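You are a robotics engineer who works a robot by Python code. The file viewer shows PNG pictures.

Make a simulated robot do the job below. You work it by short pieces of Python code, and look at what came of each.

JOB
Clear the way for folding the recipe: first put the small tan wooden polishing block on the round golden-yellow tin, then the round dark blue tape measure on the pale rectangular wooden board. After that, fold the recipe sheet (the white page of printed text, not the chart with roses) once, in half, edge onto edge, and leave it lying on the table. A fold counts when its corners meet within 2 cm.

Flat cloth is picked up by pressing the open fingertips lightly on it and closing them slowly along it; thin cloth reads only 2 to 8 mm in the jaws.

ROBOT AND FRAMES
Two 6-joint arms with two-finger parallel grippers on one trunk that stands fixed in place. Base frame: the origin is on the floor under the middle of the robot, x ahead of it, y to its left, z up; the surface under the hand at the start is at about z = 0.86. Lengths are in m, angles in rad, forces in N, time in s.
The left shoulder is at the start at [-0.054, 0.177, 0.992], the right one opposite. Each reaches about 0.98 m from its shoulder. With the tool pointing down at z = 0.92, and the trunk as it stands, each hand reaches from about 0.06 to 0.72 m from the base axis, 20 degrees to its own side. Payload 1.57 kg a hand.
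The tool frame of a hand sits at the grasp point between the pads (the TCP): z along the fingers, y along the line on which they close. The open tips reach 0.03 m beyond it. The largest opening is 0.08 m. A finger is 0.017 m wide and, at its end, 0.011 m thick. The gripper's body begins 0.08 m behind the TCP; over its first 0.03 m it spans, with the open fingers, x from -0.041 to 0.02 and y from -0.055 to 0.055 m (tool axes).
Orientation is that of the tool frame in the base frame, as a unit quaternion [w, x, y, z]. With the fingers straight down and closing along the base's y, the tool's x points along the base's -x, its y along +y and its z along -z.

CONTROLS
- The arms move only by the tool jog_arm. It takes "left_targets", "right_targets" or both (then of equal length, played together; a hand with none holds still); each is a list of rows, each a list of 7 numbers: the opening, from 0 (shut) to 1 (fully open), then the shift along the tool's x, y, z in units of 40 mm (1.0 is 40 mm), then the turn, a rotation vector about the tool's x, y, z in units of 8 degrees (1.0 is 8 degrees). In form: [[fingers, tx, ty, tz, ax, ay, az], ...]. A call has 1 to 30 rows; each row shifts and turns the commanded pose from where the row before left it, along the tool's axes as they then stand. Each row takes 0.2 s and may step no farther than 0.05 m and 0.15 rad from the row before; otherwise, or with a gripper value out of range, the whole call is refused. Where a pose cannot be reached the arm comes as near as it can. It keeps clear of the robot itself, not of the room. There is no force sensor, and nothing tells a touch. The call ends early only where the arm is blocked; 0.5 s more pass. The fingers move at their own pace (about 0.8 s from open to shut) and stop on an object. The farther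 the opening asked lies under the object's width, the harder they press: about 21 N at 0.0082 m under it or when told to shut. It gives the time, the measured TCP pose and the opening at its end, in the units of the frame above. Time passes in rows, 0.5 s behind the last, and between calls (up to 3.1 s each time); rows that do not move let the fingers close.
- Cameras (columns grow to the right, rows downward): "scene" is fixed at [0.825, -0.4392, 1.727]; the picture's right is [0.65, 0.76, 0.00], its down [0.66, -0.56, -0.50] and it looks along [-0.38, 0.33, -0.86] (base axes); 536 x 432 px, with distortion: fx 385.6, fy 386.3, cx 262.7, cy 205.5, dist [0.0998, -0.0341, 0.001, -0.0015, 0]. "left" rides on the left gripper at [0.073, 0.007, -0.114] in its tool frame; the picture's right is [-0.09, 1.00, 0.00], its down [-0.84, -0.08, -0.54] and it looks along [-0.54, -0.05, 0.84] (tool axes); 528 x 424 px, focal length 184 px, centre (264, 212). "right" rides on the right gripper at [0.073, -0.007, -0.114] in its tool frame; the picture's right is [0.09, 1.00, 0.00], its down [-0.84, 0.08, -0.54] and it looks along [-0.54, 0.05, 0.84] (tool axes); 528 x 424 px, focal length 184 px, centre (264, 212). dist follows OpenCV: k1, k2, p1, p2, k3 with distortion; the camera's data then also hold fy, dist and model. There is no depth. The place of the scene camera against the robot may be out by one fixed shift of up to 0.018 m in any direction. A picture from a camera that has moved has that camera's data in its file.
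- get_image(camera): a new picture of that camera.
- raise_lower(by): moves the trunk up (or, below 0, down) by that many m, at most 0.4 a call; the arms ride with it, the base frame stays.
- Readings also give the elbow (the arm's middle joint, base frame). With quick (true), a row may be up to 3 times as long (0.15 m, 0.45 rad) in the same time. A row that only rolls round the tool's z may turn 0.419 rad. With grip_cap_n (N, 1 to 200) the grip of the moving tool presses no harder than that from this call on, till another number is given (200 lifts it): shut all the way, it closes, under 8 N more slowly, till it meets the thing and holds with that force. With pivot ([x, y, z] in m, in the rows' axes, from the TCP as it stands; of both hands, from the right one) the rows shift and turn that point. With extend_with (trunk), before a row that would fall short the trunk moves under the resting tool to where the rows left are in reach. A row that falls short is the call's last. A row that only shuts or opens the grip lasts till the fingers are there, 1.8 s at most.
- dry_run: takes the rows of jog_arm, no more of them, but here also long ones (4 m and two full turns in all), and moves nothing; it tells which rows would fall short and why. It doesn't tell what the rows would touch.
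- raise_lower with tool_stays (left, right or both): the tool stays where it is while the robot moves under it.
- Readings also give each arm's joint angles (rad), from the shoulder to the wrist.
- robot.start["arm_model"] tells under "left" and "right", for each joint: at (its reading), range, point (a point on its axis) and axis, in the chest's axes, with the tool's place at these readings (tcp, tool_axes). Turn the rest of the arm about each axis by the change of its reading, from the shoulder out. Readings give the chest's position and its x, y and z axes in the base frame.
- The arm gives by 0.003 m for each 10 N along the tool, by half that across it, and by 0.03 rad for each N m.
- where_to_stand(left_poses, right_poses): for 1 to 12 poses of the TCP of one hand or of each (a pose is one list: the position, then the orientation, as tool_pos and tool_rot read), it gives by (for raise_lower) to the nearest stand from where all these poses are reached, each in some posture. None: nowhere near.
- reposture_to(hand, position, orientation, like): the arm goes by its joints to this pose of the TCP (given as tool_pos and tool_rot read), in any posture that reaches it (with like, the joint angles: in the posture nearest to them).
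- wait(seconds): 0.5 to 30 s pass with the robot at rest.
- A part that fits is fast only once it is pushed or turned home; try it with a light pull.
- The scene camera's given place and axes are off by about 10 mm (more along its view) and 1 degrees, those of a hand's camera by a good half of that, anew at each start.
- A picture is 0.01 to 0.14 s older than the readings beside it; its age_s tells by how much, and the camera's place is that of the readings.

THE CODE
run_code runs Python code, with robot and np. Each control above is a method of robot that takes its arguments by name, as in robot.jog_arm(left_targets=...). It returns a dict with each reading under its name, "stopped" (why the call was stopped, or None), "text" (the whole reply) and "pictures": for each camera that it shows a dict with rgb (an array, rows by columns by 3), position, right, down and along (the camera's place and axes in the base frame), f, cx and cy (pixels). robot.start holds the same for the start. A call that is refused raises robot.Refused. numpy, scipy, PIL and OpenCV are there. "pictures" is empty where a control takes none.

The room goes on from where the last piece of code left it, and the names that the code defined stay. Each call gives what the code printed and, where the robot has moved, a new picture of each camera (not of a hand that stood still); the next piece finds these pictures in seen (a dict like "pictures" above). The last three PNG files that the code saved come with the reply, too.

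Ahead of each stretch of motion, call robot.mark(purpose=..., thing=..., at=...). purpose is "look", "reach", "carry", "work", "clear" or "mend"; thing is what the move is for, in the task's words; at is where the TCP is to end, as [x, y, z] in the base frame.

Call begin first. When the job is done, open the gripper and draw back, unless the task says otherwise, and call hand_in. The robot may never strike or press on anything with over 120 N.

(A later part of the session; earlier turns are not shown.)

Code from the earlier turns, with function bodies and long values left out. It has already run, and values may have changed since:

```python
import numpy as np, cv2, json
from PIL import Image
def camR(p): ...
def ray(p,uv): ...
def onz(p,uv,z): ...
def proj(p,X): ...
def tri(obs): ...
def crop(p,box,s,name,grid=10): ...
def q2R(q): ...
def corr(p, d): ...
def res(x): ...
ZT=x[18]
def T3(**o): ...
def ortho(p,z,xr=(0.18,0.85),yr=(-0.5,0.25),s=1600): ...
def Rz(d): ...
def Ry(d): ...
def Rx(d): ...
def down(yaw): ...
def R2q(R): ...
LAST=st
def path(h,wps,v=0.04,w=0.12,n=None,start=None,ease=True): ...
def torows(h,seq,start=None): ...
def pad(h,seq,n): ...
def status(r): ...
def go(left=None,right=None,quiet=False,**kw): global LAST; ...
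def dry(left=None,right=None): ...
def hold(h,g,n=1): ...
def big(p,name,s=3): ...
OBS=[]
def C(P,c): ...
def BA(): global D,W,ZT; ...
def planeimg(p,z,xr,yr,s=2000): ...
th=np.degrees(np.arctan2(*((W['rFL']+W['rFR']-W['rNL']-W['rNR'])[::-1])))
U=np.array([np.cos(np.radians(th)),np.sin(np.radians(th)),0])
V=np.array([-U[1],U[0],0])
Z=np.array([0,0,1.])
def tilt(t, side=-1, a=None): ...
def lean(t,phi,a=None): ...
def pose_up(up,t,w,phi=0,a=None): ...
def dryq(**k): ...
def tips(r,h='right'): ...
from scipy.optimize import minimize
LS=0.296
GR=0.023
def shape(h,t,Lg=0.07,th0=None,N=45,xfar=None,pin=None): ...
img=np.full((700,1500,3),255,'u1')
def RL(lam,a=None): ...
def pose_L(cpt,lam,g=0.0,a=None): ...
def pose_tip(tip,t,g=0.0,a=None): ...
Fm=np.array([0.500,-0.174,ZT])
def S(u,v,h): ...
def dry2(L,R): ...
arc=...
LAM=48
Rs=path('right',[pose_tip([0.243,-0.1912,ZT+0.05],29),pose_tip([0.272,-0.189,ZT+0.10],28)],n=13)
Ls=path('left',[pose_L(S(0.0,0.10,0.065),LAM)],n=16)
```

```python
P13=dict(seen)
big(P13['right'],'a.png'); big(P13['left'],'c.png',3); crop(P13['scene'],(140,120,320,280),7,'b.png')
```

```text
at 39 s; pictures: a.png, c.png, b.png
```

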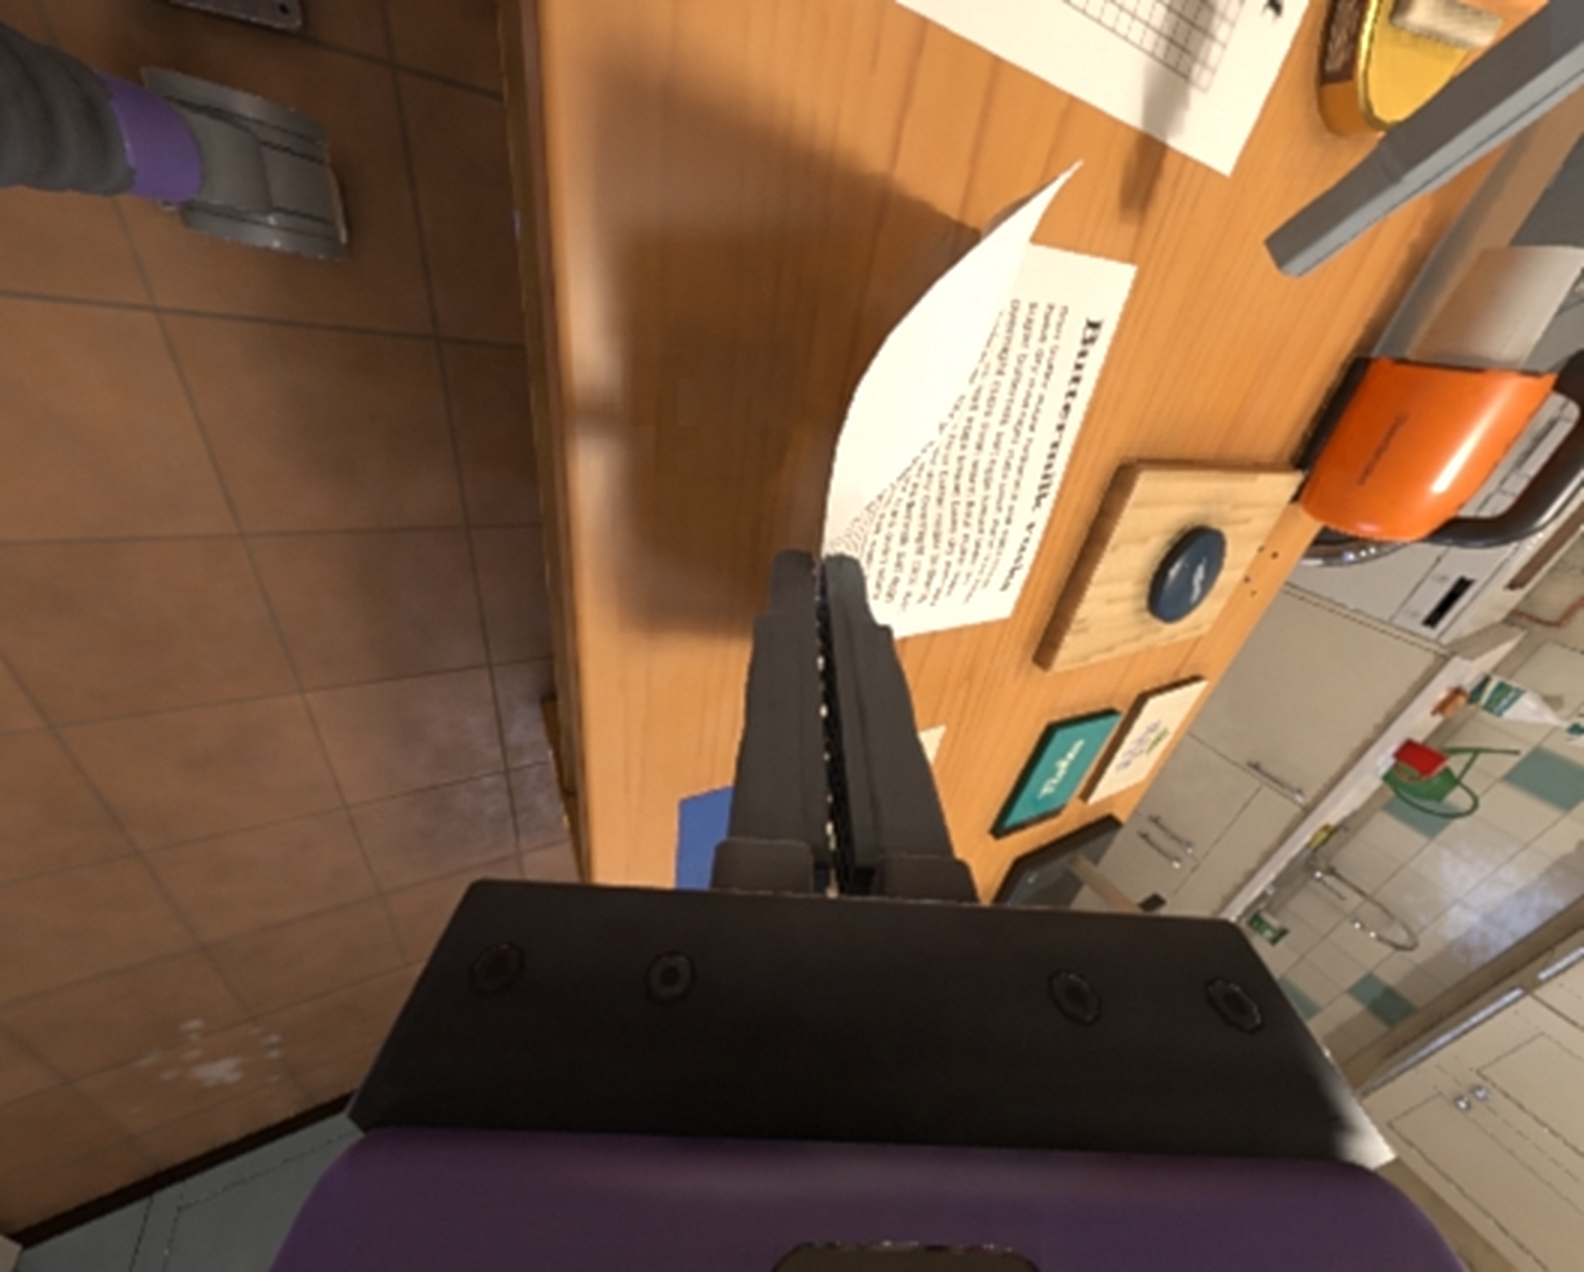

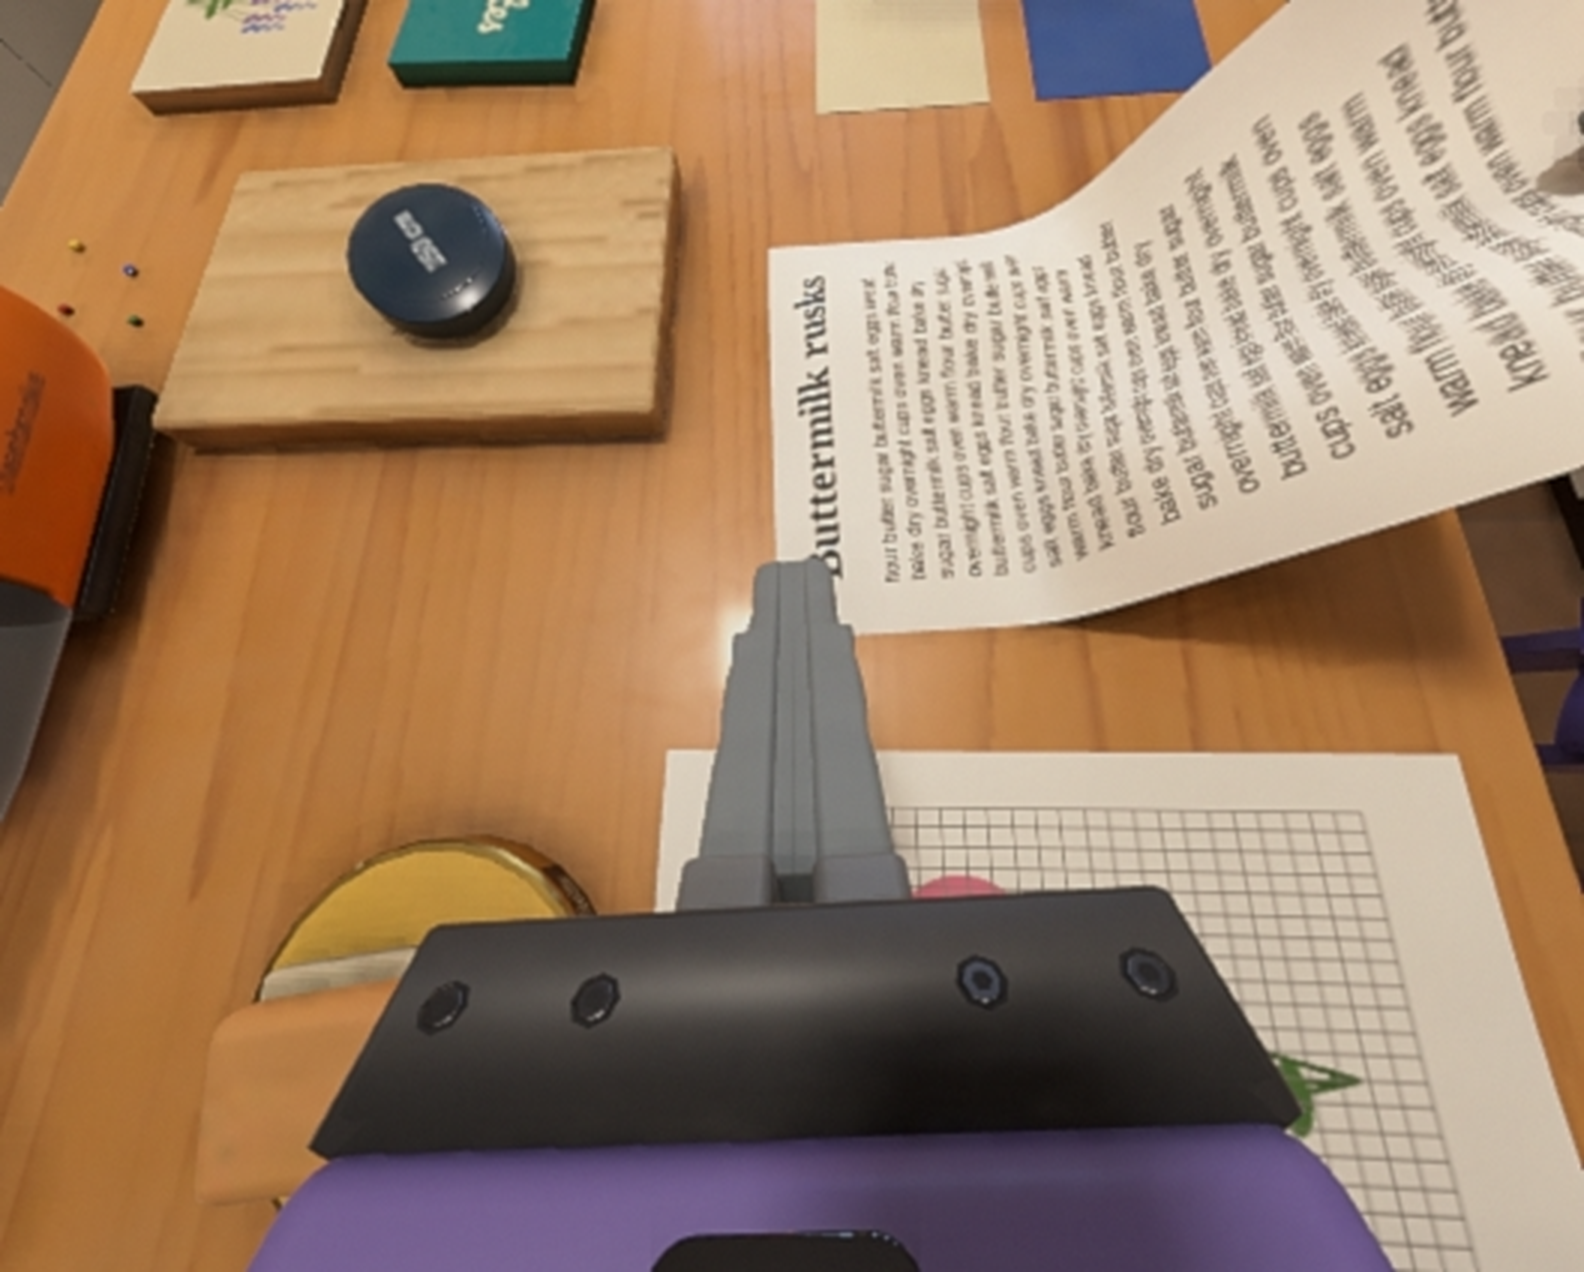

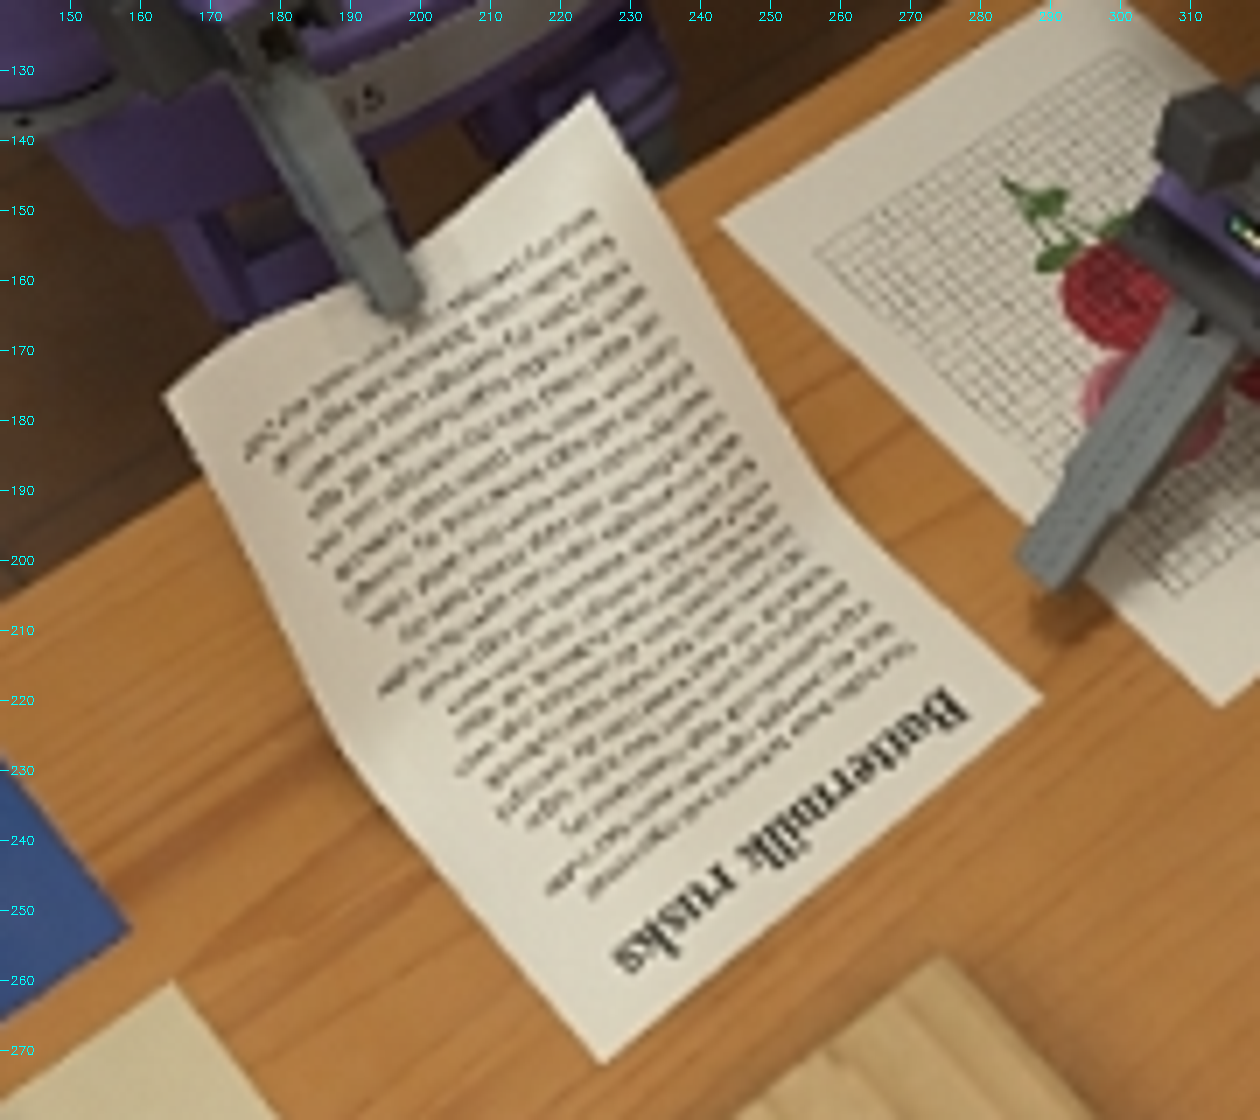

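```python
for k,uv in dict(cFR=(668,750),cNR=(1457,755),kFL=(817,113),kNL=(989,102),bFL=(1036,100)).items(): OBS.append(('left',P13['left'],k,np.array(uv)/3))
BA()
Rr_,Ll_,Ss_=C(P13,'right'),C(P13,'left'),C(P13,'scene')
def sc(u,v,o=(140,120),s=7): return np.array([u,v])/s+o
FL=tri([(Rr_,np.array((1136,267))/3),(Ss_,sc(1043,697))]); FR=tri([(Rr_,np.array((1010,616))/3),(Ss_,sc(604,1066)),(Ll_,np.array((768,249))/3)])
print('FL',FL,'FR',FR); print(onz(Ss_,sc(1043,697),ZT),onz(Ss_,sc(604,1066),ZT),onz(Ll_,np.array((768,249))/3,ZT),onz(Ll_,np.array((779,555))/3,ZT),onz(Ll_,np.array((860,634))/3,ZT),onz(Ll_,np.array((1000,627))/3,ZT))
print('NL',tri([(Rr_,np.array((1083,160))/3),(Ss_,sc(591,93))]))
def curve(pa,uvs,pb,poly,rng=(0.08,0.5)):
    poly=np.array(poly,float); pp=np.concatenate([np.linspace(poly[i],poly[i+1],60) for i in range(len(poly)-1)]); out=[]
    for uv in uvs:
        pts=pa['position']+np.linspace(*rng,900)[:,None]*ray(pa,uv); q=proj(pb,pts)
        d=np.linalg.norm(q[:,None]-pp[None],axis=-1).min(1); i=np.argmin(d); out.append(np.r_[pts[i],d[i]])
    return np.array(out)
le=[sc(*p) for p in[(591,93),(660,192),(720,305),(790,425),(835,495),(900,560),(1043,697)]]
print(curve(Ll_,[np.array(p)/3 for p in[(900,632),(1000,627),(1070,620),(1150,600),(1250,570),(1400,522),(1580,468)]],Ss_,le))
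re=[sc(*p) for p in[(163,398),(225,515),(290,655),(335,745),(400,825),(604,1066)]]
print(curve(Ll_,[np.array(p)/3 for p in[(850,243),(950,236),(1010,230),(1060,205),(1130,147),(1210,70),(1285,3)]],Ss_,re))
print(tips(LAST))
```

```text
cost 35.782008270710435 ZT 0.8597458937759898 sd 0.0009720934611791371
{'scene': array([ 0.0081,  0.0042, -0.0064,  0.0144, -0.0106, -0.0023]), 'right': array([-0.004 , -0.0003,  0.0009,  0.0019, -0.011 ,  0.0055]), 'left': array([-0.0013, -0.0007, -0.0017,  0.0011,  0.0028,  0.0007])}
{'bFL': array([ 0.3671, -0.3851]), 'bNL': array([ 0.2734, -0.3852]), 'cFL': array([0.5485, 0.1746]), 'cFR': array([ 0.5482, -0.0349]), 'cNL': array([0.2523, 0.1747]), 'cNR': array([ 0.2527, -0.0348]), 'kFL': array([ 0.487 , -0.3852]), 'kFR': array([ 0.4874, -0.5146]), 'kNL': array([ 0.393 , -0.3853]), 'rFL': array([ 0.5405, -0.0646]), 'rFR': array([ 0.5551, -0.2744]), 'rNL': array([ 0.2456, -0.0856]), 'rNR': array([ 0.2596, -0.2945])}
maxres 2.1074264771467597 finger [-0.0813 -1.3101 -0.9044 -0.5699 -0.667  -1.3597]
0.20941672292363336 0.21038001190669034 0.2956698538800255 0.2962017237645705 0.29550080448865834 0.2094157608948667
FL (array([ 0.5039, -0.0807,  0.8599]), [array([-0.1,  0.2]), array([ 0.1, -0.1])]) FR (array([ 0.5136, -0.29  ,  0.8597]), [array([-0.3,  0.5]), array([ 0.1, -0.3]), array([-0.4,  0.4])])
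[ 0.5038 -0.0809  0.8597] [ 0.5139 -0.2907  0.8597] [ 0.5129 -0.2906  0.8597] [ 0.5048 -0.1191  0.8597] [ 0.4704 -0.0829  0.8597] [ 0.413  -0.0854  0.8597]
NL (array([ 0.275 , -0.0996,  1.0046]), [array([ 0., -0.]), array([-0.,  0.])])
[[ 0.4542 -0.0829  0.8621  0.0887]
 [ 0.4142 -0.0843  0.8636  0.0274]
 [ 0.3882 -0.0857  0.8678  0.0267]
 [ 0.3679 -0.0872  0.887   0.1095]
 [ 0.3493 -0.0893  0.9099  0.0298]
 [ 0.3293 -0.0919  0.9372  0.0751]
 [ 0.3121 -0.0934  0.9604  0.1409]]
[[ 0.4705 -0.2914  0.8601  0.1763]
 [ 0.42   -0.2915  0.861   0.086 ]
 [ 0.3905 -0.2919  0.8622  0.0339]
 [ 0.37   -0.2933  0.8723  0.0137]
 [ 0.3499 -0.2927  0.8968  0.0471]
 [ 0.3343 -0.2905  0.9242  0.1077]
 [ 0.3217 -0.2885  0.9434  0.0334]]
(array([ 0.2727, -0.1907,  0.9587]), array([ 0.2711, -0.1908,  0.9578]))
at 39 s; pictures: none, as the robot has not moved
```

```python
th_old=th; th=2.65; U=np.array([np.cos(np.radians(th)),np.sin(np.radians(th)),0]); V=np.array([-U[1],U[0],0]); Fm=np.array([0.5087,-0.1856,0.860])
img=np.full((900,1500,3),255,'u1')
def draw(x,z,ox,oy,col): cv2.polylines(img,[np.int32(np.c_[(x+0.3)*2200+ox,oy-z*2200])],False,col,1)
for Lg,col in((0.03,(255,0,0)),(0.04,(0,150,0)),(0.055,(0,0,255))):
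    x,z,a,k=shape(0.0985,28.5,Lg); print(Lg,'free reach',x[-1]); 
    x,z,a,k=shape(0.0985,28.5,Lg,a,xfar=0.2368); draw(x-x[-1],z,0,400,col)
for u,z in((-0.113,0.008),(-0.134,0.027),(-0.153,0.05),(-0.173,0.077),(-0.19,0.10)): cv2.circle(img,(int((u+0.3)*2200),int(400-z*2200)),3,(200,0,200),-1)
for u,z in((-0.123,0.002),(-0.1435,0.012),(-0.1635,0.037),(-0.179,0.064),(-0.1915,0.083)): cv2.circle(img,(int((u+0.3)*2200),int(400-z*2200)),3,(0,0,0),-1)
arc=[(-0.2368,0.0985,28),(-0.20,0.125,12),(-0.16,0.135,-8),(-0.12,0.125,-24),(-0.085,0.105,-31),(-0.055,0.08,-31),(-0.037,0.055,-31),(-0.027,0.03,-31),(-0.023,0.012,-31),(-0.022,0.003,-31)]
for Lg,ox,oy in((0.04,750,400),(0.055,750,850)):
    a=None
    for u,h,t in arc:
        x,z,a,k=shape(h,t,Lg,a,xfar=-u); draw(x+u,z,ox,oy,(0,0,200))
        w=1/Lg**3; H=4e6*(x[-1]+u); Nn=-4e6*np.minimum(z[1:],0).sum()
        print(Lg,u,h,t,'k0 %.0f kmax %.0f kmin %.0f'%(k[0],k.max(),k.min()),'H/W %.2f N/W %.2f'%(H/(w*LS),Nn/(w*LS)),'back %.3f top %.3f'%((x+u).min(),z.max()))
Image.fromarray(img).save('a.png')
```

```text
0.03 free reach 0.20662954665823408
0.04 free reach 0.21581965435249176
0.055 free reach 0.2244672855844595
0.04 -0.2368 0.0985 28 k0 10 kmax 10 kmin -0 H/W -0.44 N/W 0.30 back -0.237 top 0.099
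0.04 -0.2 0.125 12 k0 2 kmax 13 kmin -0 H/W -0.11 N/W 0.41 back -0.200 top 0.125
0.04 -0.16 0.135 -8 k0 3 kmax 20 kmin -0 H/W 0.03 N/W 0.51 back -0.164 top 0.135
0.04 -0.12 0.125 -24 k0 -2 kmax 30 kmin -2 H/W 0.12 N/W 0.65 back -0.156 top 0.125
0.04 -0.085 0.105 -31 k0 -11 kmax 41 kmin -11 H/W 0.13 N/W 0.77 back -0.152 top 0.105
0.04 -0.055 0.08 -31 k0 -22 kmax 52 kmin -22 H/W 0.10 N/W 0.85 back -0.147 top 0.080
0.04 -0.037 0.055 -31 k0 -27 kmax 60 kmin -27 H/W 0.05 N/W 0.90 back -0.141 top 0.055
0.04 -0.027 0.03 -31 k0 -31 kmax 67 kmin -31 H/W -0.01 N/W 0.92 back -0.136 top 0.034
0.04 -0.023 0.012 -31 k0 -42 kmax 69 kmin -42 H/W -0.04 N/W 1.04 back -0.133 top 0.033
0.04 -0.022 0.003 -31 k0 -133 kmax 65 kmin -133 H/W -0.02 N/W 3.12 back -0.133 top 0.035
0.055 -0.2368 0.0985 28 k0 8 kmax 8 kmin -0 H/W -0.44 N/W 0.31 back -0.237 top 0.099
0.055 -0.2 0.125 12 k0 1 kmax 11 kmin -0 H/W -0.05 N/W 0.46 back -0.200 top 0.125
0.055 -0.16 0.135 -8 k0 -1 kmax 17 kmin -1 H/W 0.10 N/W 0.59 back -0.166 top 0.135
0.055 -0.12 0.125 -24 k0 -8 kmax 26 kmin -8 H/W 0.20 N/W 0.79 back -0.157 top 0.125
0.055 -0.085 0.105 -31 k0 -19 kmax 35 kmin -19 H/W 0.20 N/W 0.99 back -0.153 top 0.105
0.055 -0.055 0.08 -31 k0 -30 kmax 44 kmin -30 H/W 0.13 N/W 1.13 back -0.146 top 0.080
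0.055 -0.037 0.055 -31 k0 -37 kmax 51 kmin -37 H/W 0.03 N/W 1.21 back -0.140 top 0.055
0.055 -0.027 0.03 -31 k0 -43 kmax 57 kmin -43 H/W -0.08 N/W 1.25 back -0.135 top 0.040
0.055 -0.023 0.012 -31 k0 -46 kmax 61 kmin -46 H/W -0.18 N/W 1.26 back -0.130 top 0.038
0.055 -0.022 0.003 -31 k0 -132 kmax 56 kmin -132 H/W -0.12 N/W 6.37 back -0.130 top 0.040
at 39 s; pictures: a.png
```

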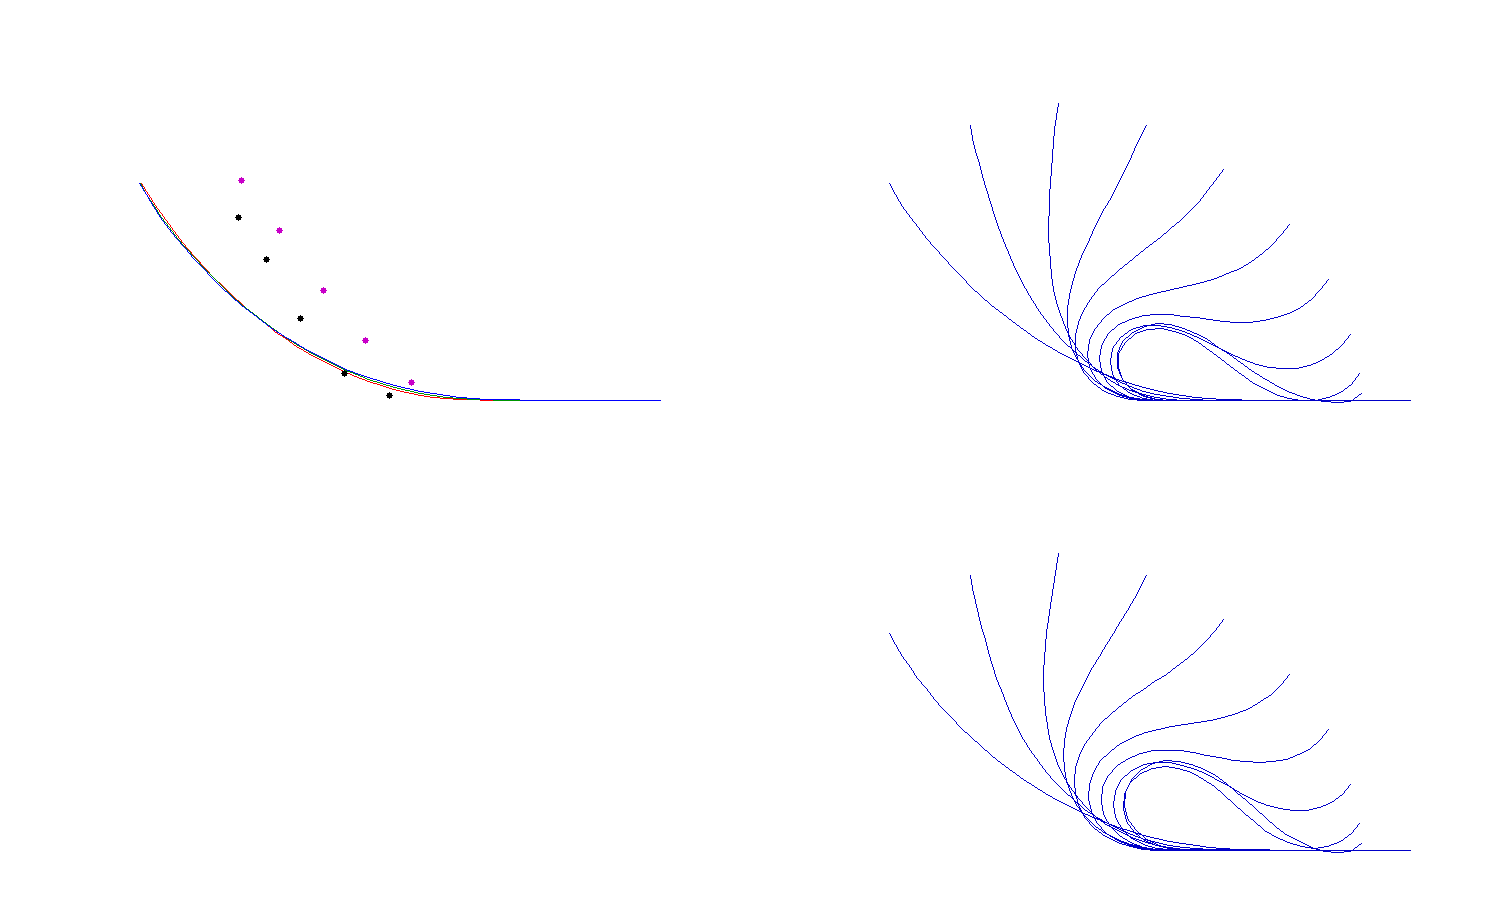

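```python
def cpt(r):
    p=np.array(r['left_tool_pos']);R=q2R(np.array(r['left_tool_rot'])); return p+0.03*R[:,2]-0.0085*R[:,0]
def suv(X): d=np.array(X)-Fm; return np.array([d@U,d@V,d[2]])
pin=S(-0.001,0.087,-0.002)
robot.mark(purpose='work',thing='recipe sheet',at=list(map(float,pose_L(pin,LAM)[0])))
Ls=path('left',[pose_L(S(-0.001,0.089,0.012),LAM)],n=4); Ls+=path('left',[pose_L(pin,LAM)],n=3,start=Ls[-1])
r=go(left=Ls); print('left contact',suv(cpt(r)))
```

```text
left pos [ 0.5013 -0.081   0.8863] err [-1.6  1.2  1.9] rot err [-0.38  0.18  0.37] w 0.0001 q [-0.173, 0.557, 0.0, 2.15, 0.831, 1.312, 1.618]
right pos [ 0.2578 -0.1922  0.9851] err [-0.2 -2.2  0. ] rot err [ 0.08 -0.6   0.08] w 0.0018 q [0.131, -0.75, 0.0, 1.691, 0.14, 0.946, 1.319]
t 40.5 stopped None chest [-0.0839, -0.0002, 0.9981]
left contact [-0.0025  0.0881  0.    ]
at 41 s; pictures: scene, left
```

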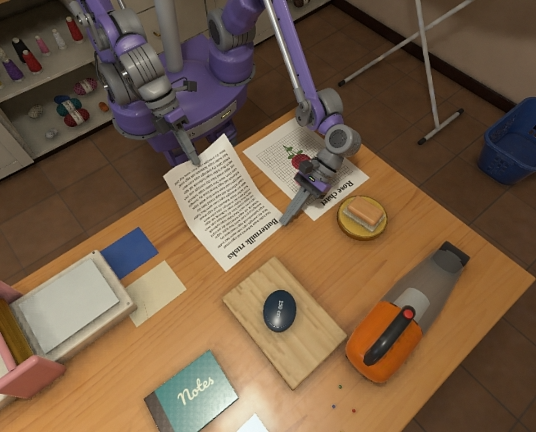

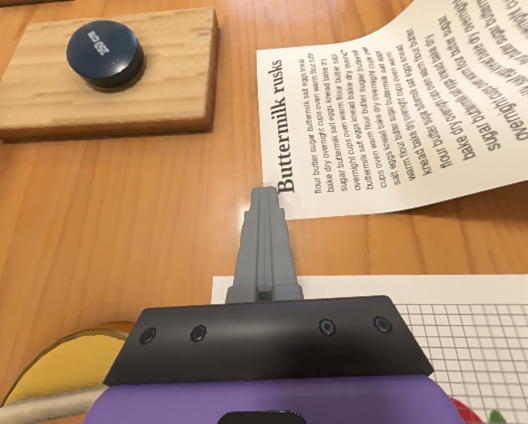

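```python
P14=dict(seen)
wps=[pose_tip(S(u,v,h),t) for u,v,h,t in((-0.20,-0.002,0.124,16),(-0.16,0,0.135,-7),(-0.12,0,0.125,-25),(-0.088,0,0.107,-31))]
Rs=path('right',wps,n=18)
print(dryq(right=Rs))
robot.mark(purpose='work',thing='recipe sheet',at=list(map(float,Rs[-1][0])))
r=go(right=Rs); print(suv(tips(r)[0]),suv(cpt(r)))
```

```text
every row is in reach
left pos [ 0.5013 -0.081   0.8863] err [-1.6  1.2  1.9] rot err [-0.38  0.18  0.37] w 0.0001 q [-0.171, 0.555, 0.0, 2.15, 0.831, 1.312, 1.618]
right pos [ 0.4354 -0.1903  0.9933] err [-0.8 -1.3  0.6] rot err [ 0.04 -0.41  0.2 ] w 0.0018 q [0.014, 0.468, 0.0, 1.676, -0.033, 1.965, 1.503]
t 44.5 stopped None chest [-0.0839, -0.0002, 0.9979]
[-0.0879 -0.0013  0.107 ] [-0.0025  0.0881  0.    ]
at 45 s; pictures: scene, right
```

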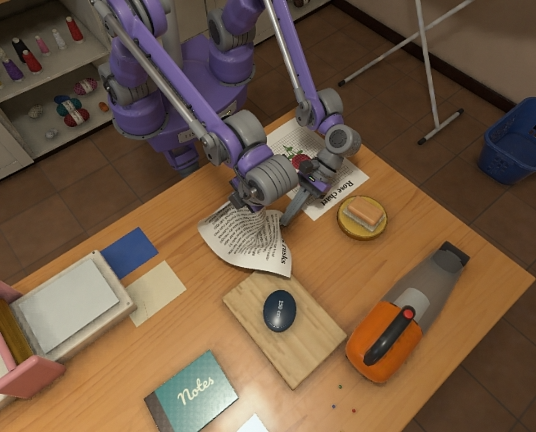

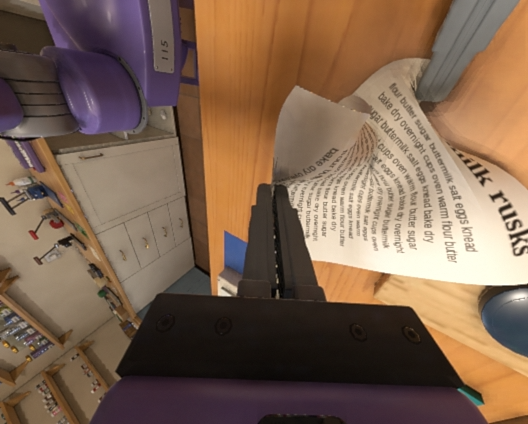

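```python
P15=dict(seen); P15['left']=robot.get_image(camera='left')['pictures']['left']
big(P15['right'],'a.png'); big(P15['left'],'c.png',3); crop(P15['scene'],(170,150,330,300),8,'b.png')
```

```text
at 45 s; pictures: a.png, c.png, b.png
```

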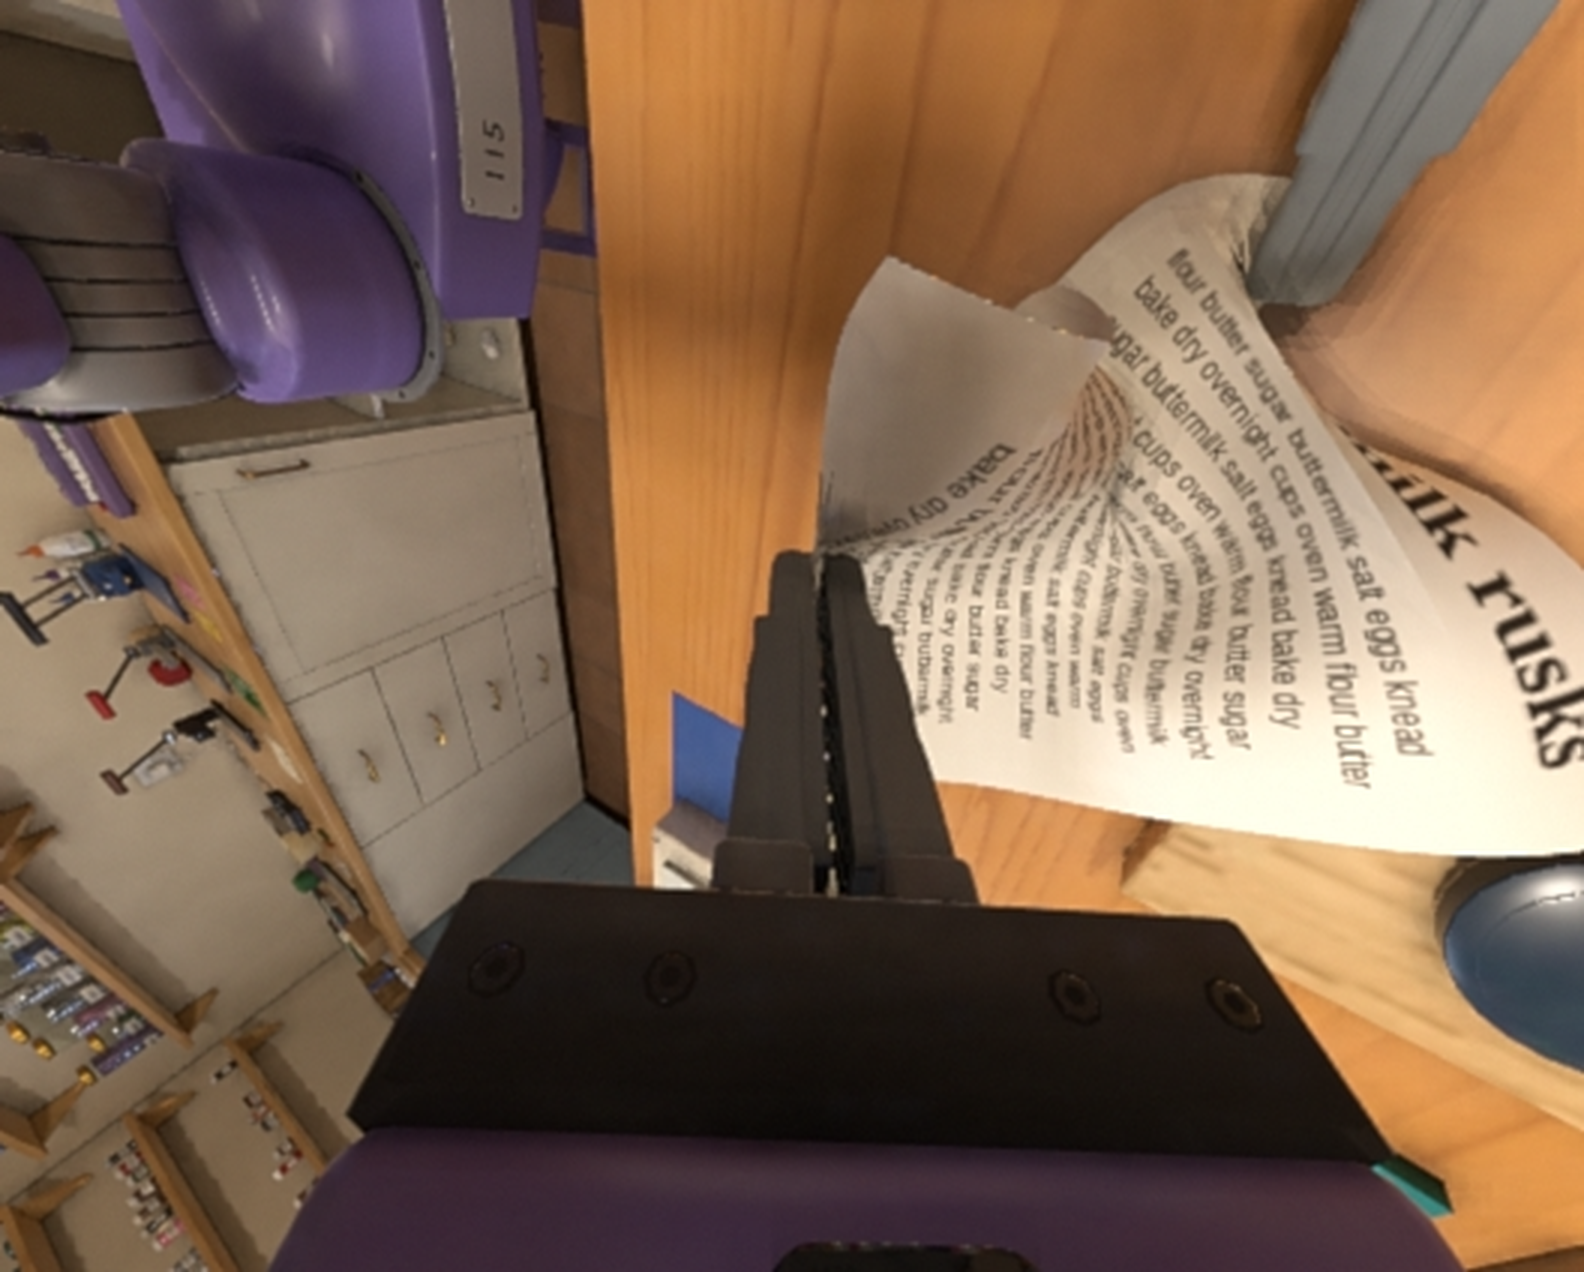

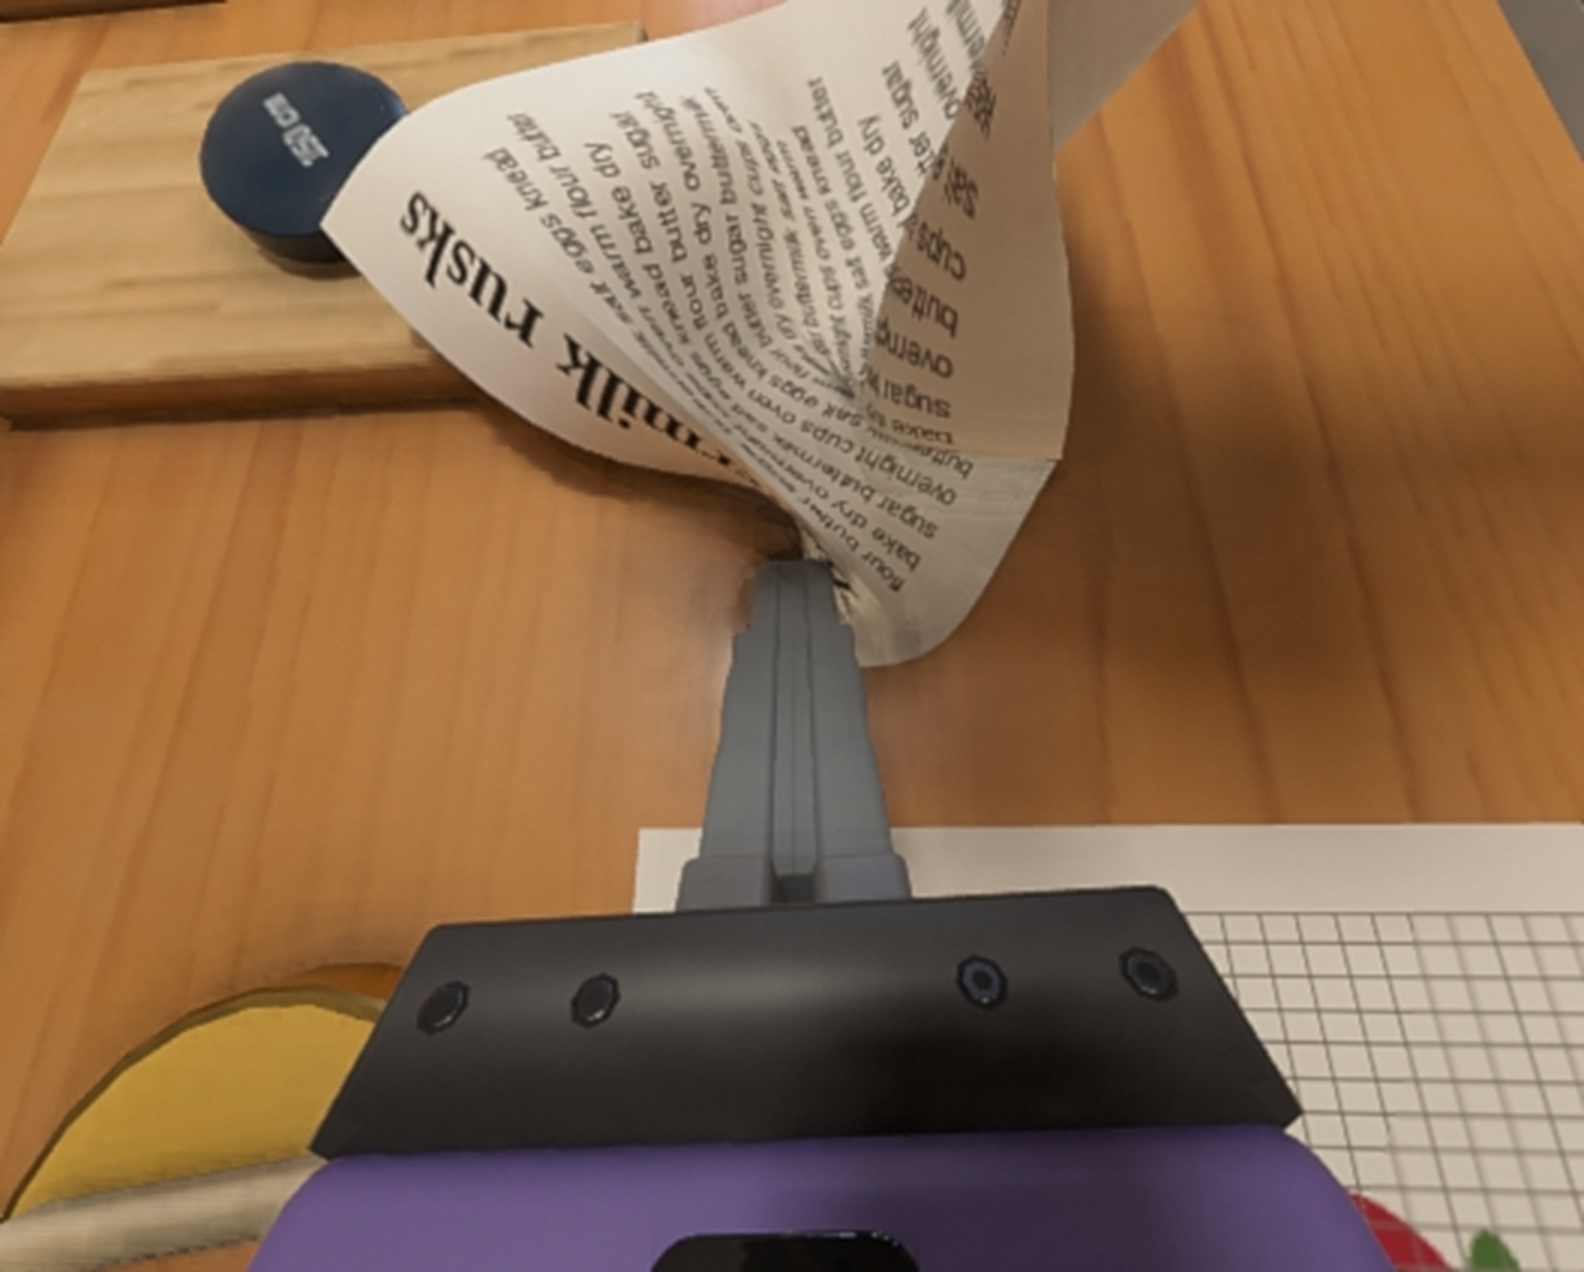

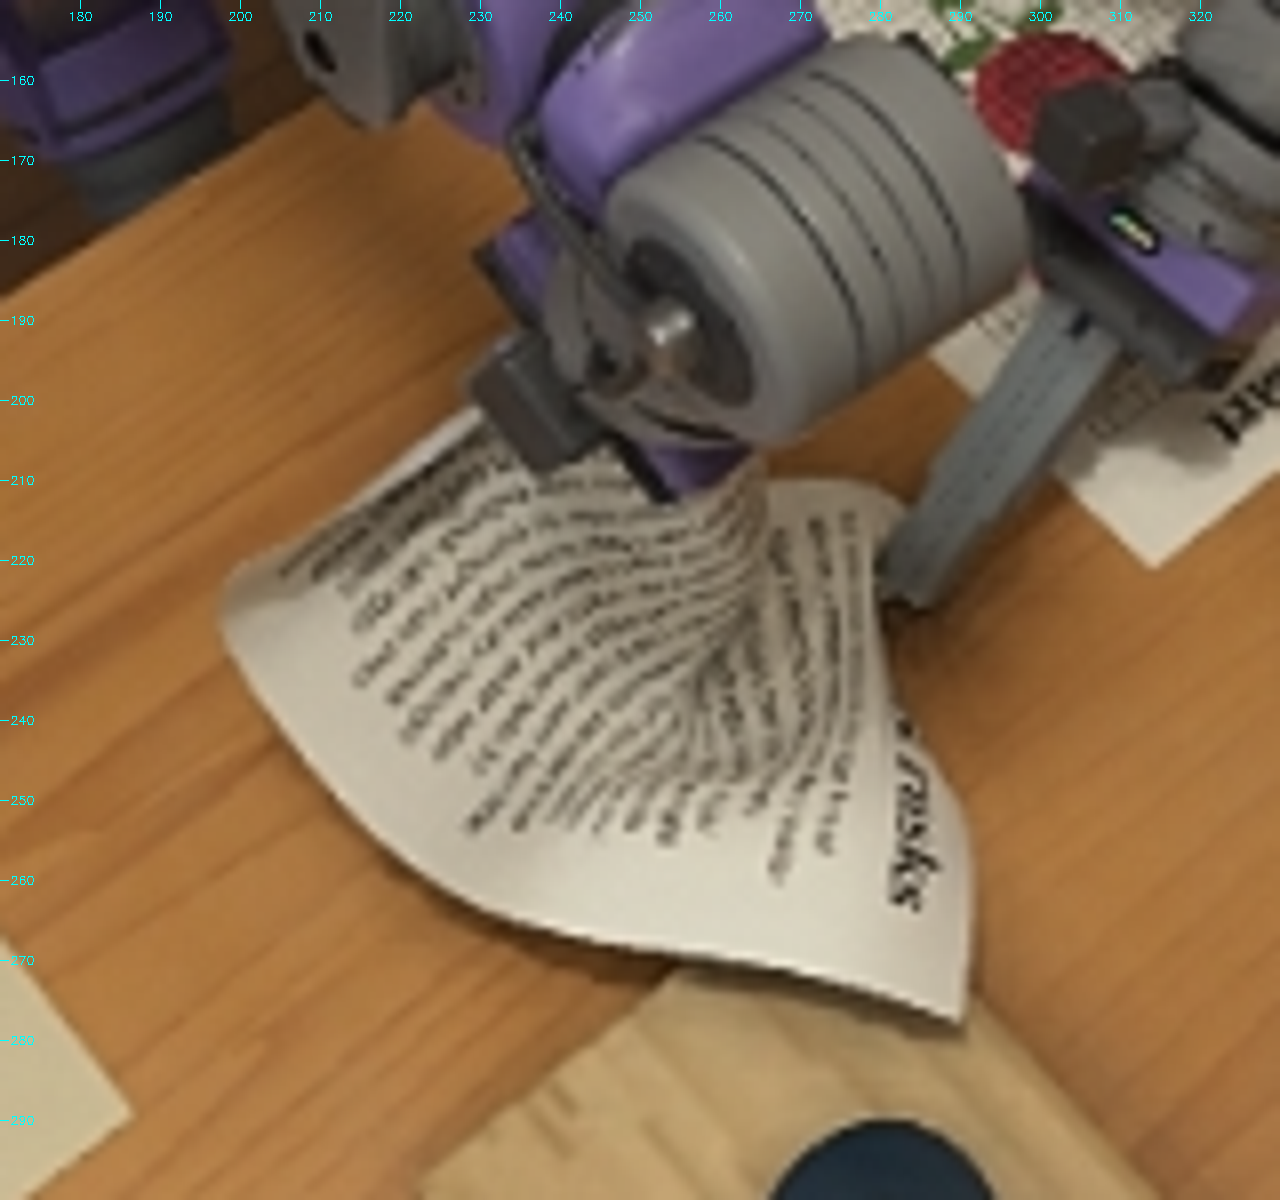

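```python
wps=[pose_tip(S(u,v,h),t) for u,v,h,t in((-0.12,0,0.128,-14),(-0.16,0,0.14,12),(-0.198,0,0.135,34))]
Rs=path('right',wps,n=16)
print(dryq(right=Rs))
robot.mark(purpose='mend',thing='recipe sheet',at=list(map(float,Rs[-1][0])))
r=go(right=Rs); print(suv(tips(r)[0]),suv(cpt(r)))
```

```text
every row is in reach
left pos [ 0.5012 -0.081   0.8863] err [-1.7  1.2  1.9] rot err [-0.38  0.12  0.22] w 0.0001 q [-0.171, 0.557, 0.0, 2.15, 0.831, 1.312, 1.616]
right pos [ 0.2938 -0.1965  1.0194] err [-0.4 -1.  -0.5] rot err [ 0.03 -0.41  0.07] w 0.0018 q [0.133, -0.702, 0.0, 1.646, 0.152, 0.843, 1.332]
t 48.4 stopped None chest [-0.0836, -0.0003, 0.9963]
[-0.1975 -0.0009  0.1352] [-0.0027  0.0881  0.    ]
at 49 s; pictures: scene, right
```

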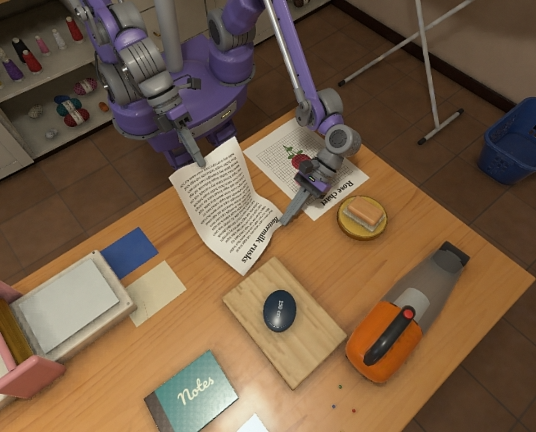

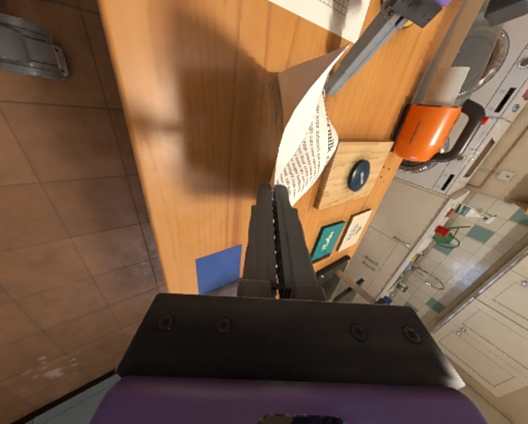

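```python
P16=dict(seen); P16['left']=robot.get_image(camera='left')['pictures']['left']
big(P16['right'],'a.png'); big(P16['left'],'c.png',3); crop(P16['scene'],(150,125,320,290),8,'b.png')
```

```text
at 49 s; pictures: a.png, c.png, b.png
```

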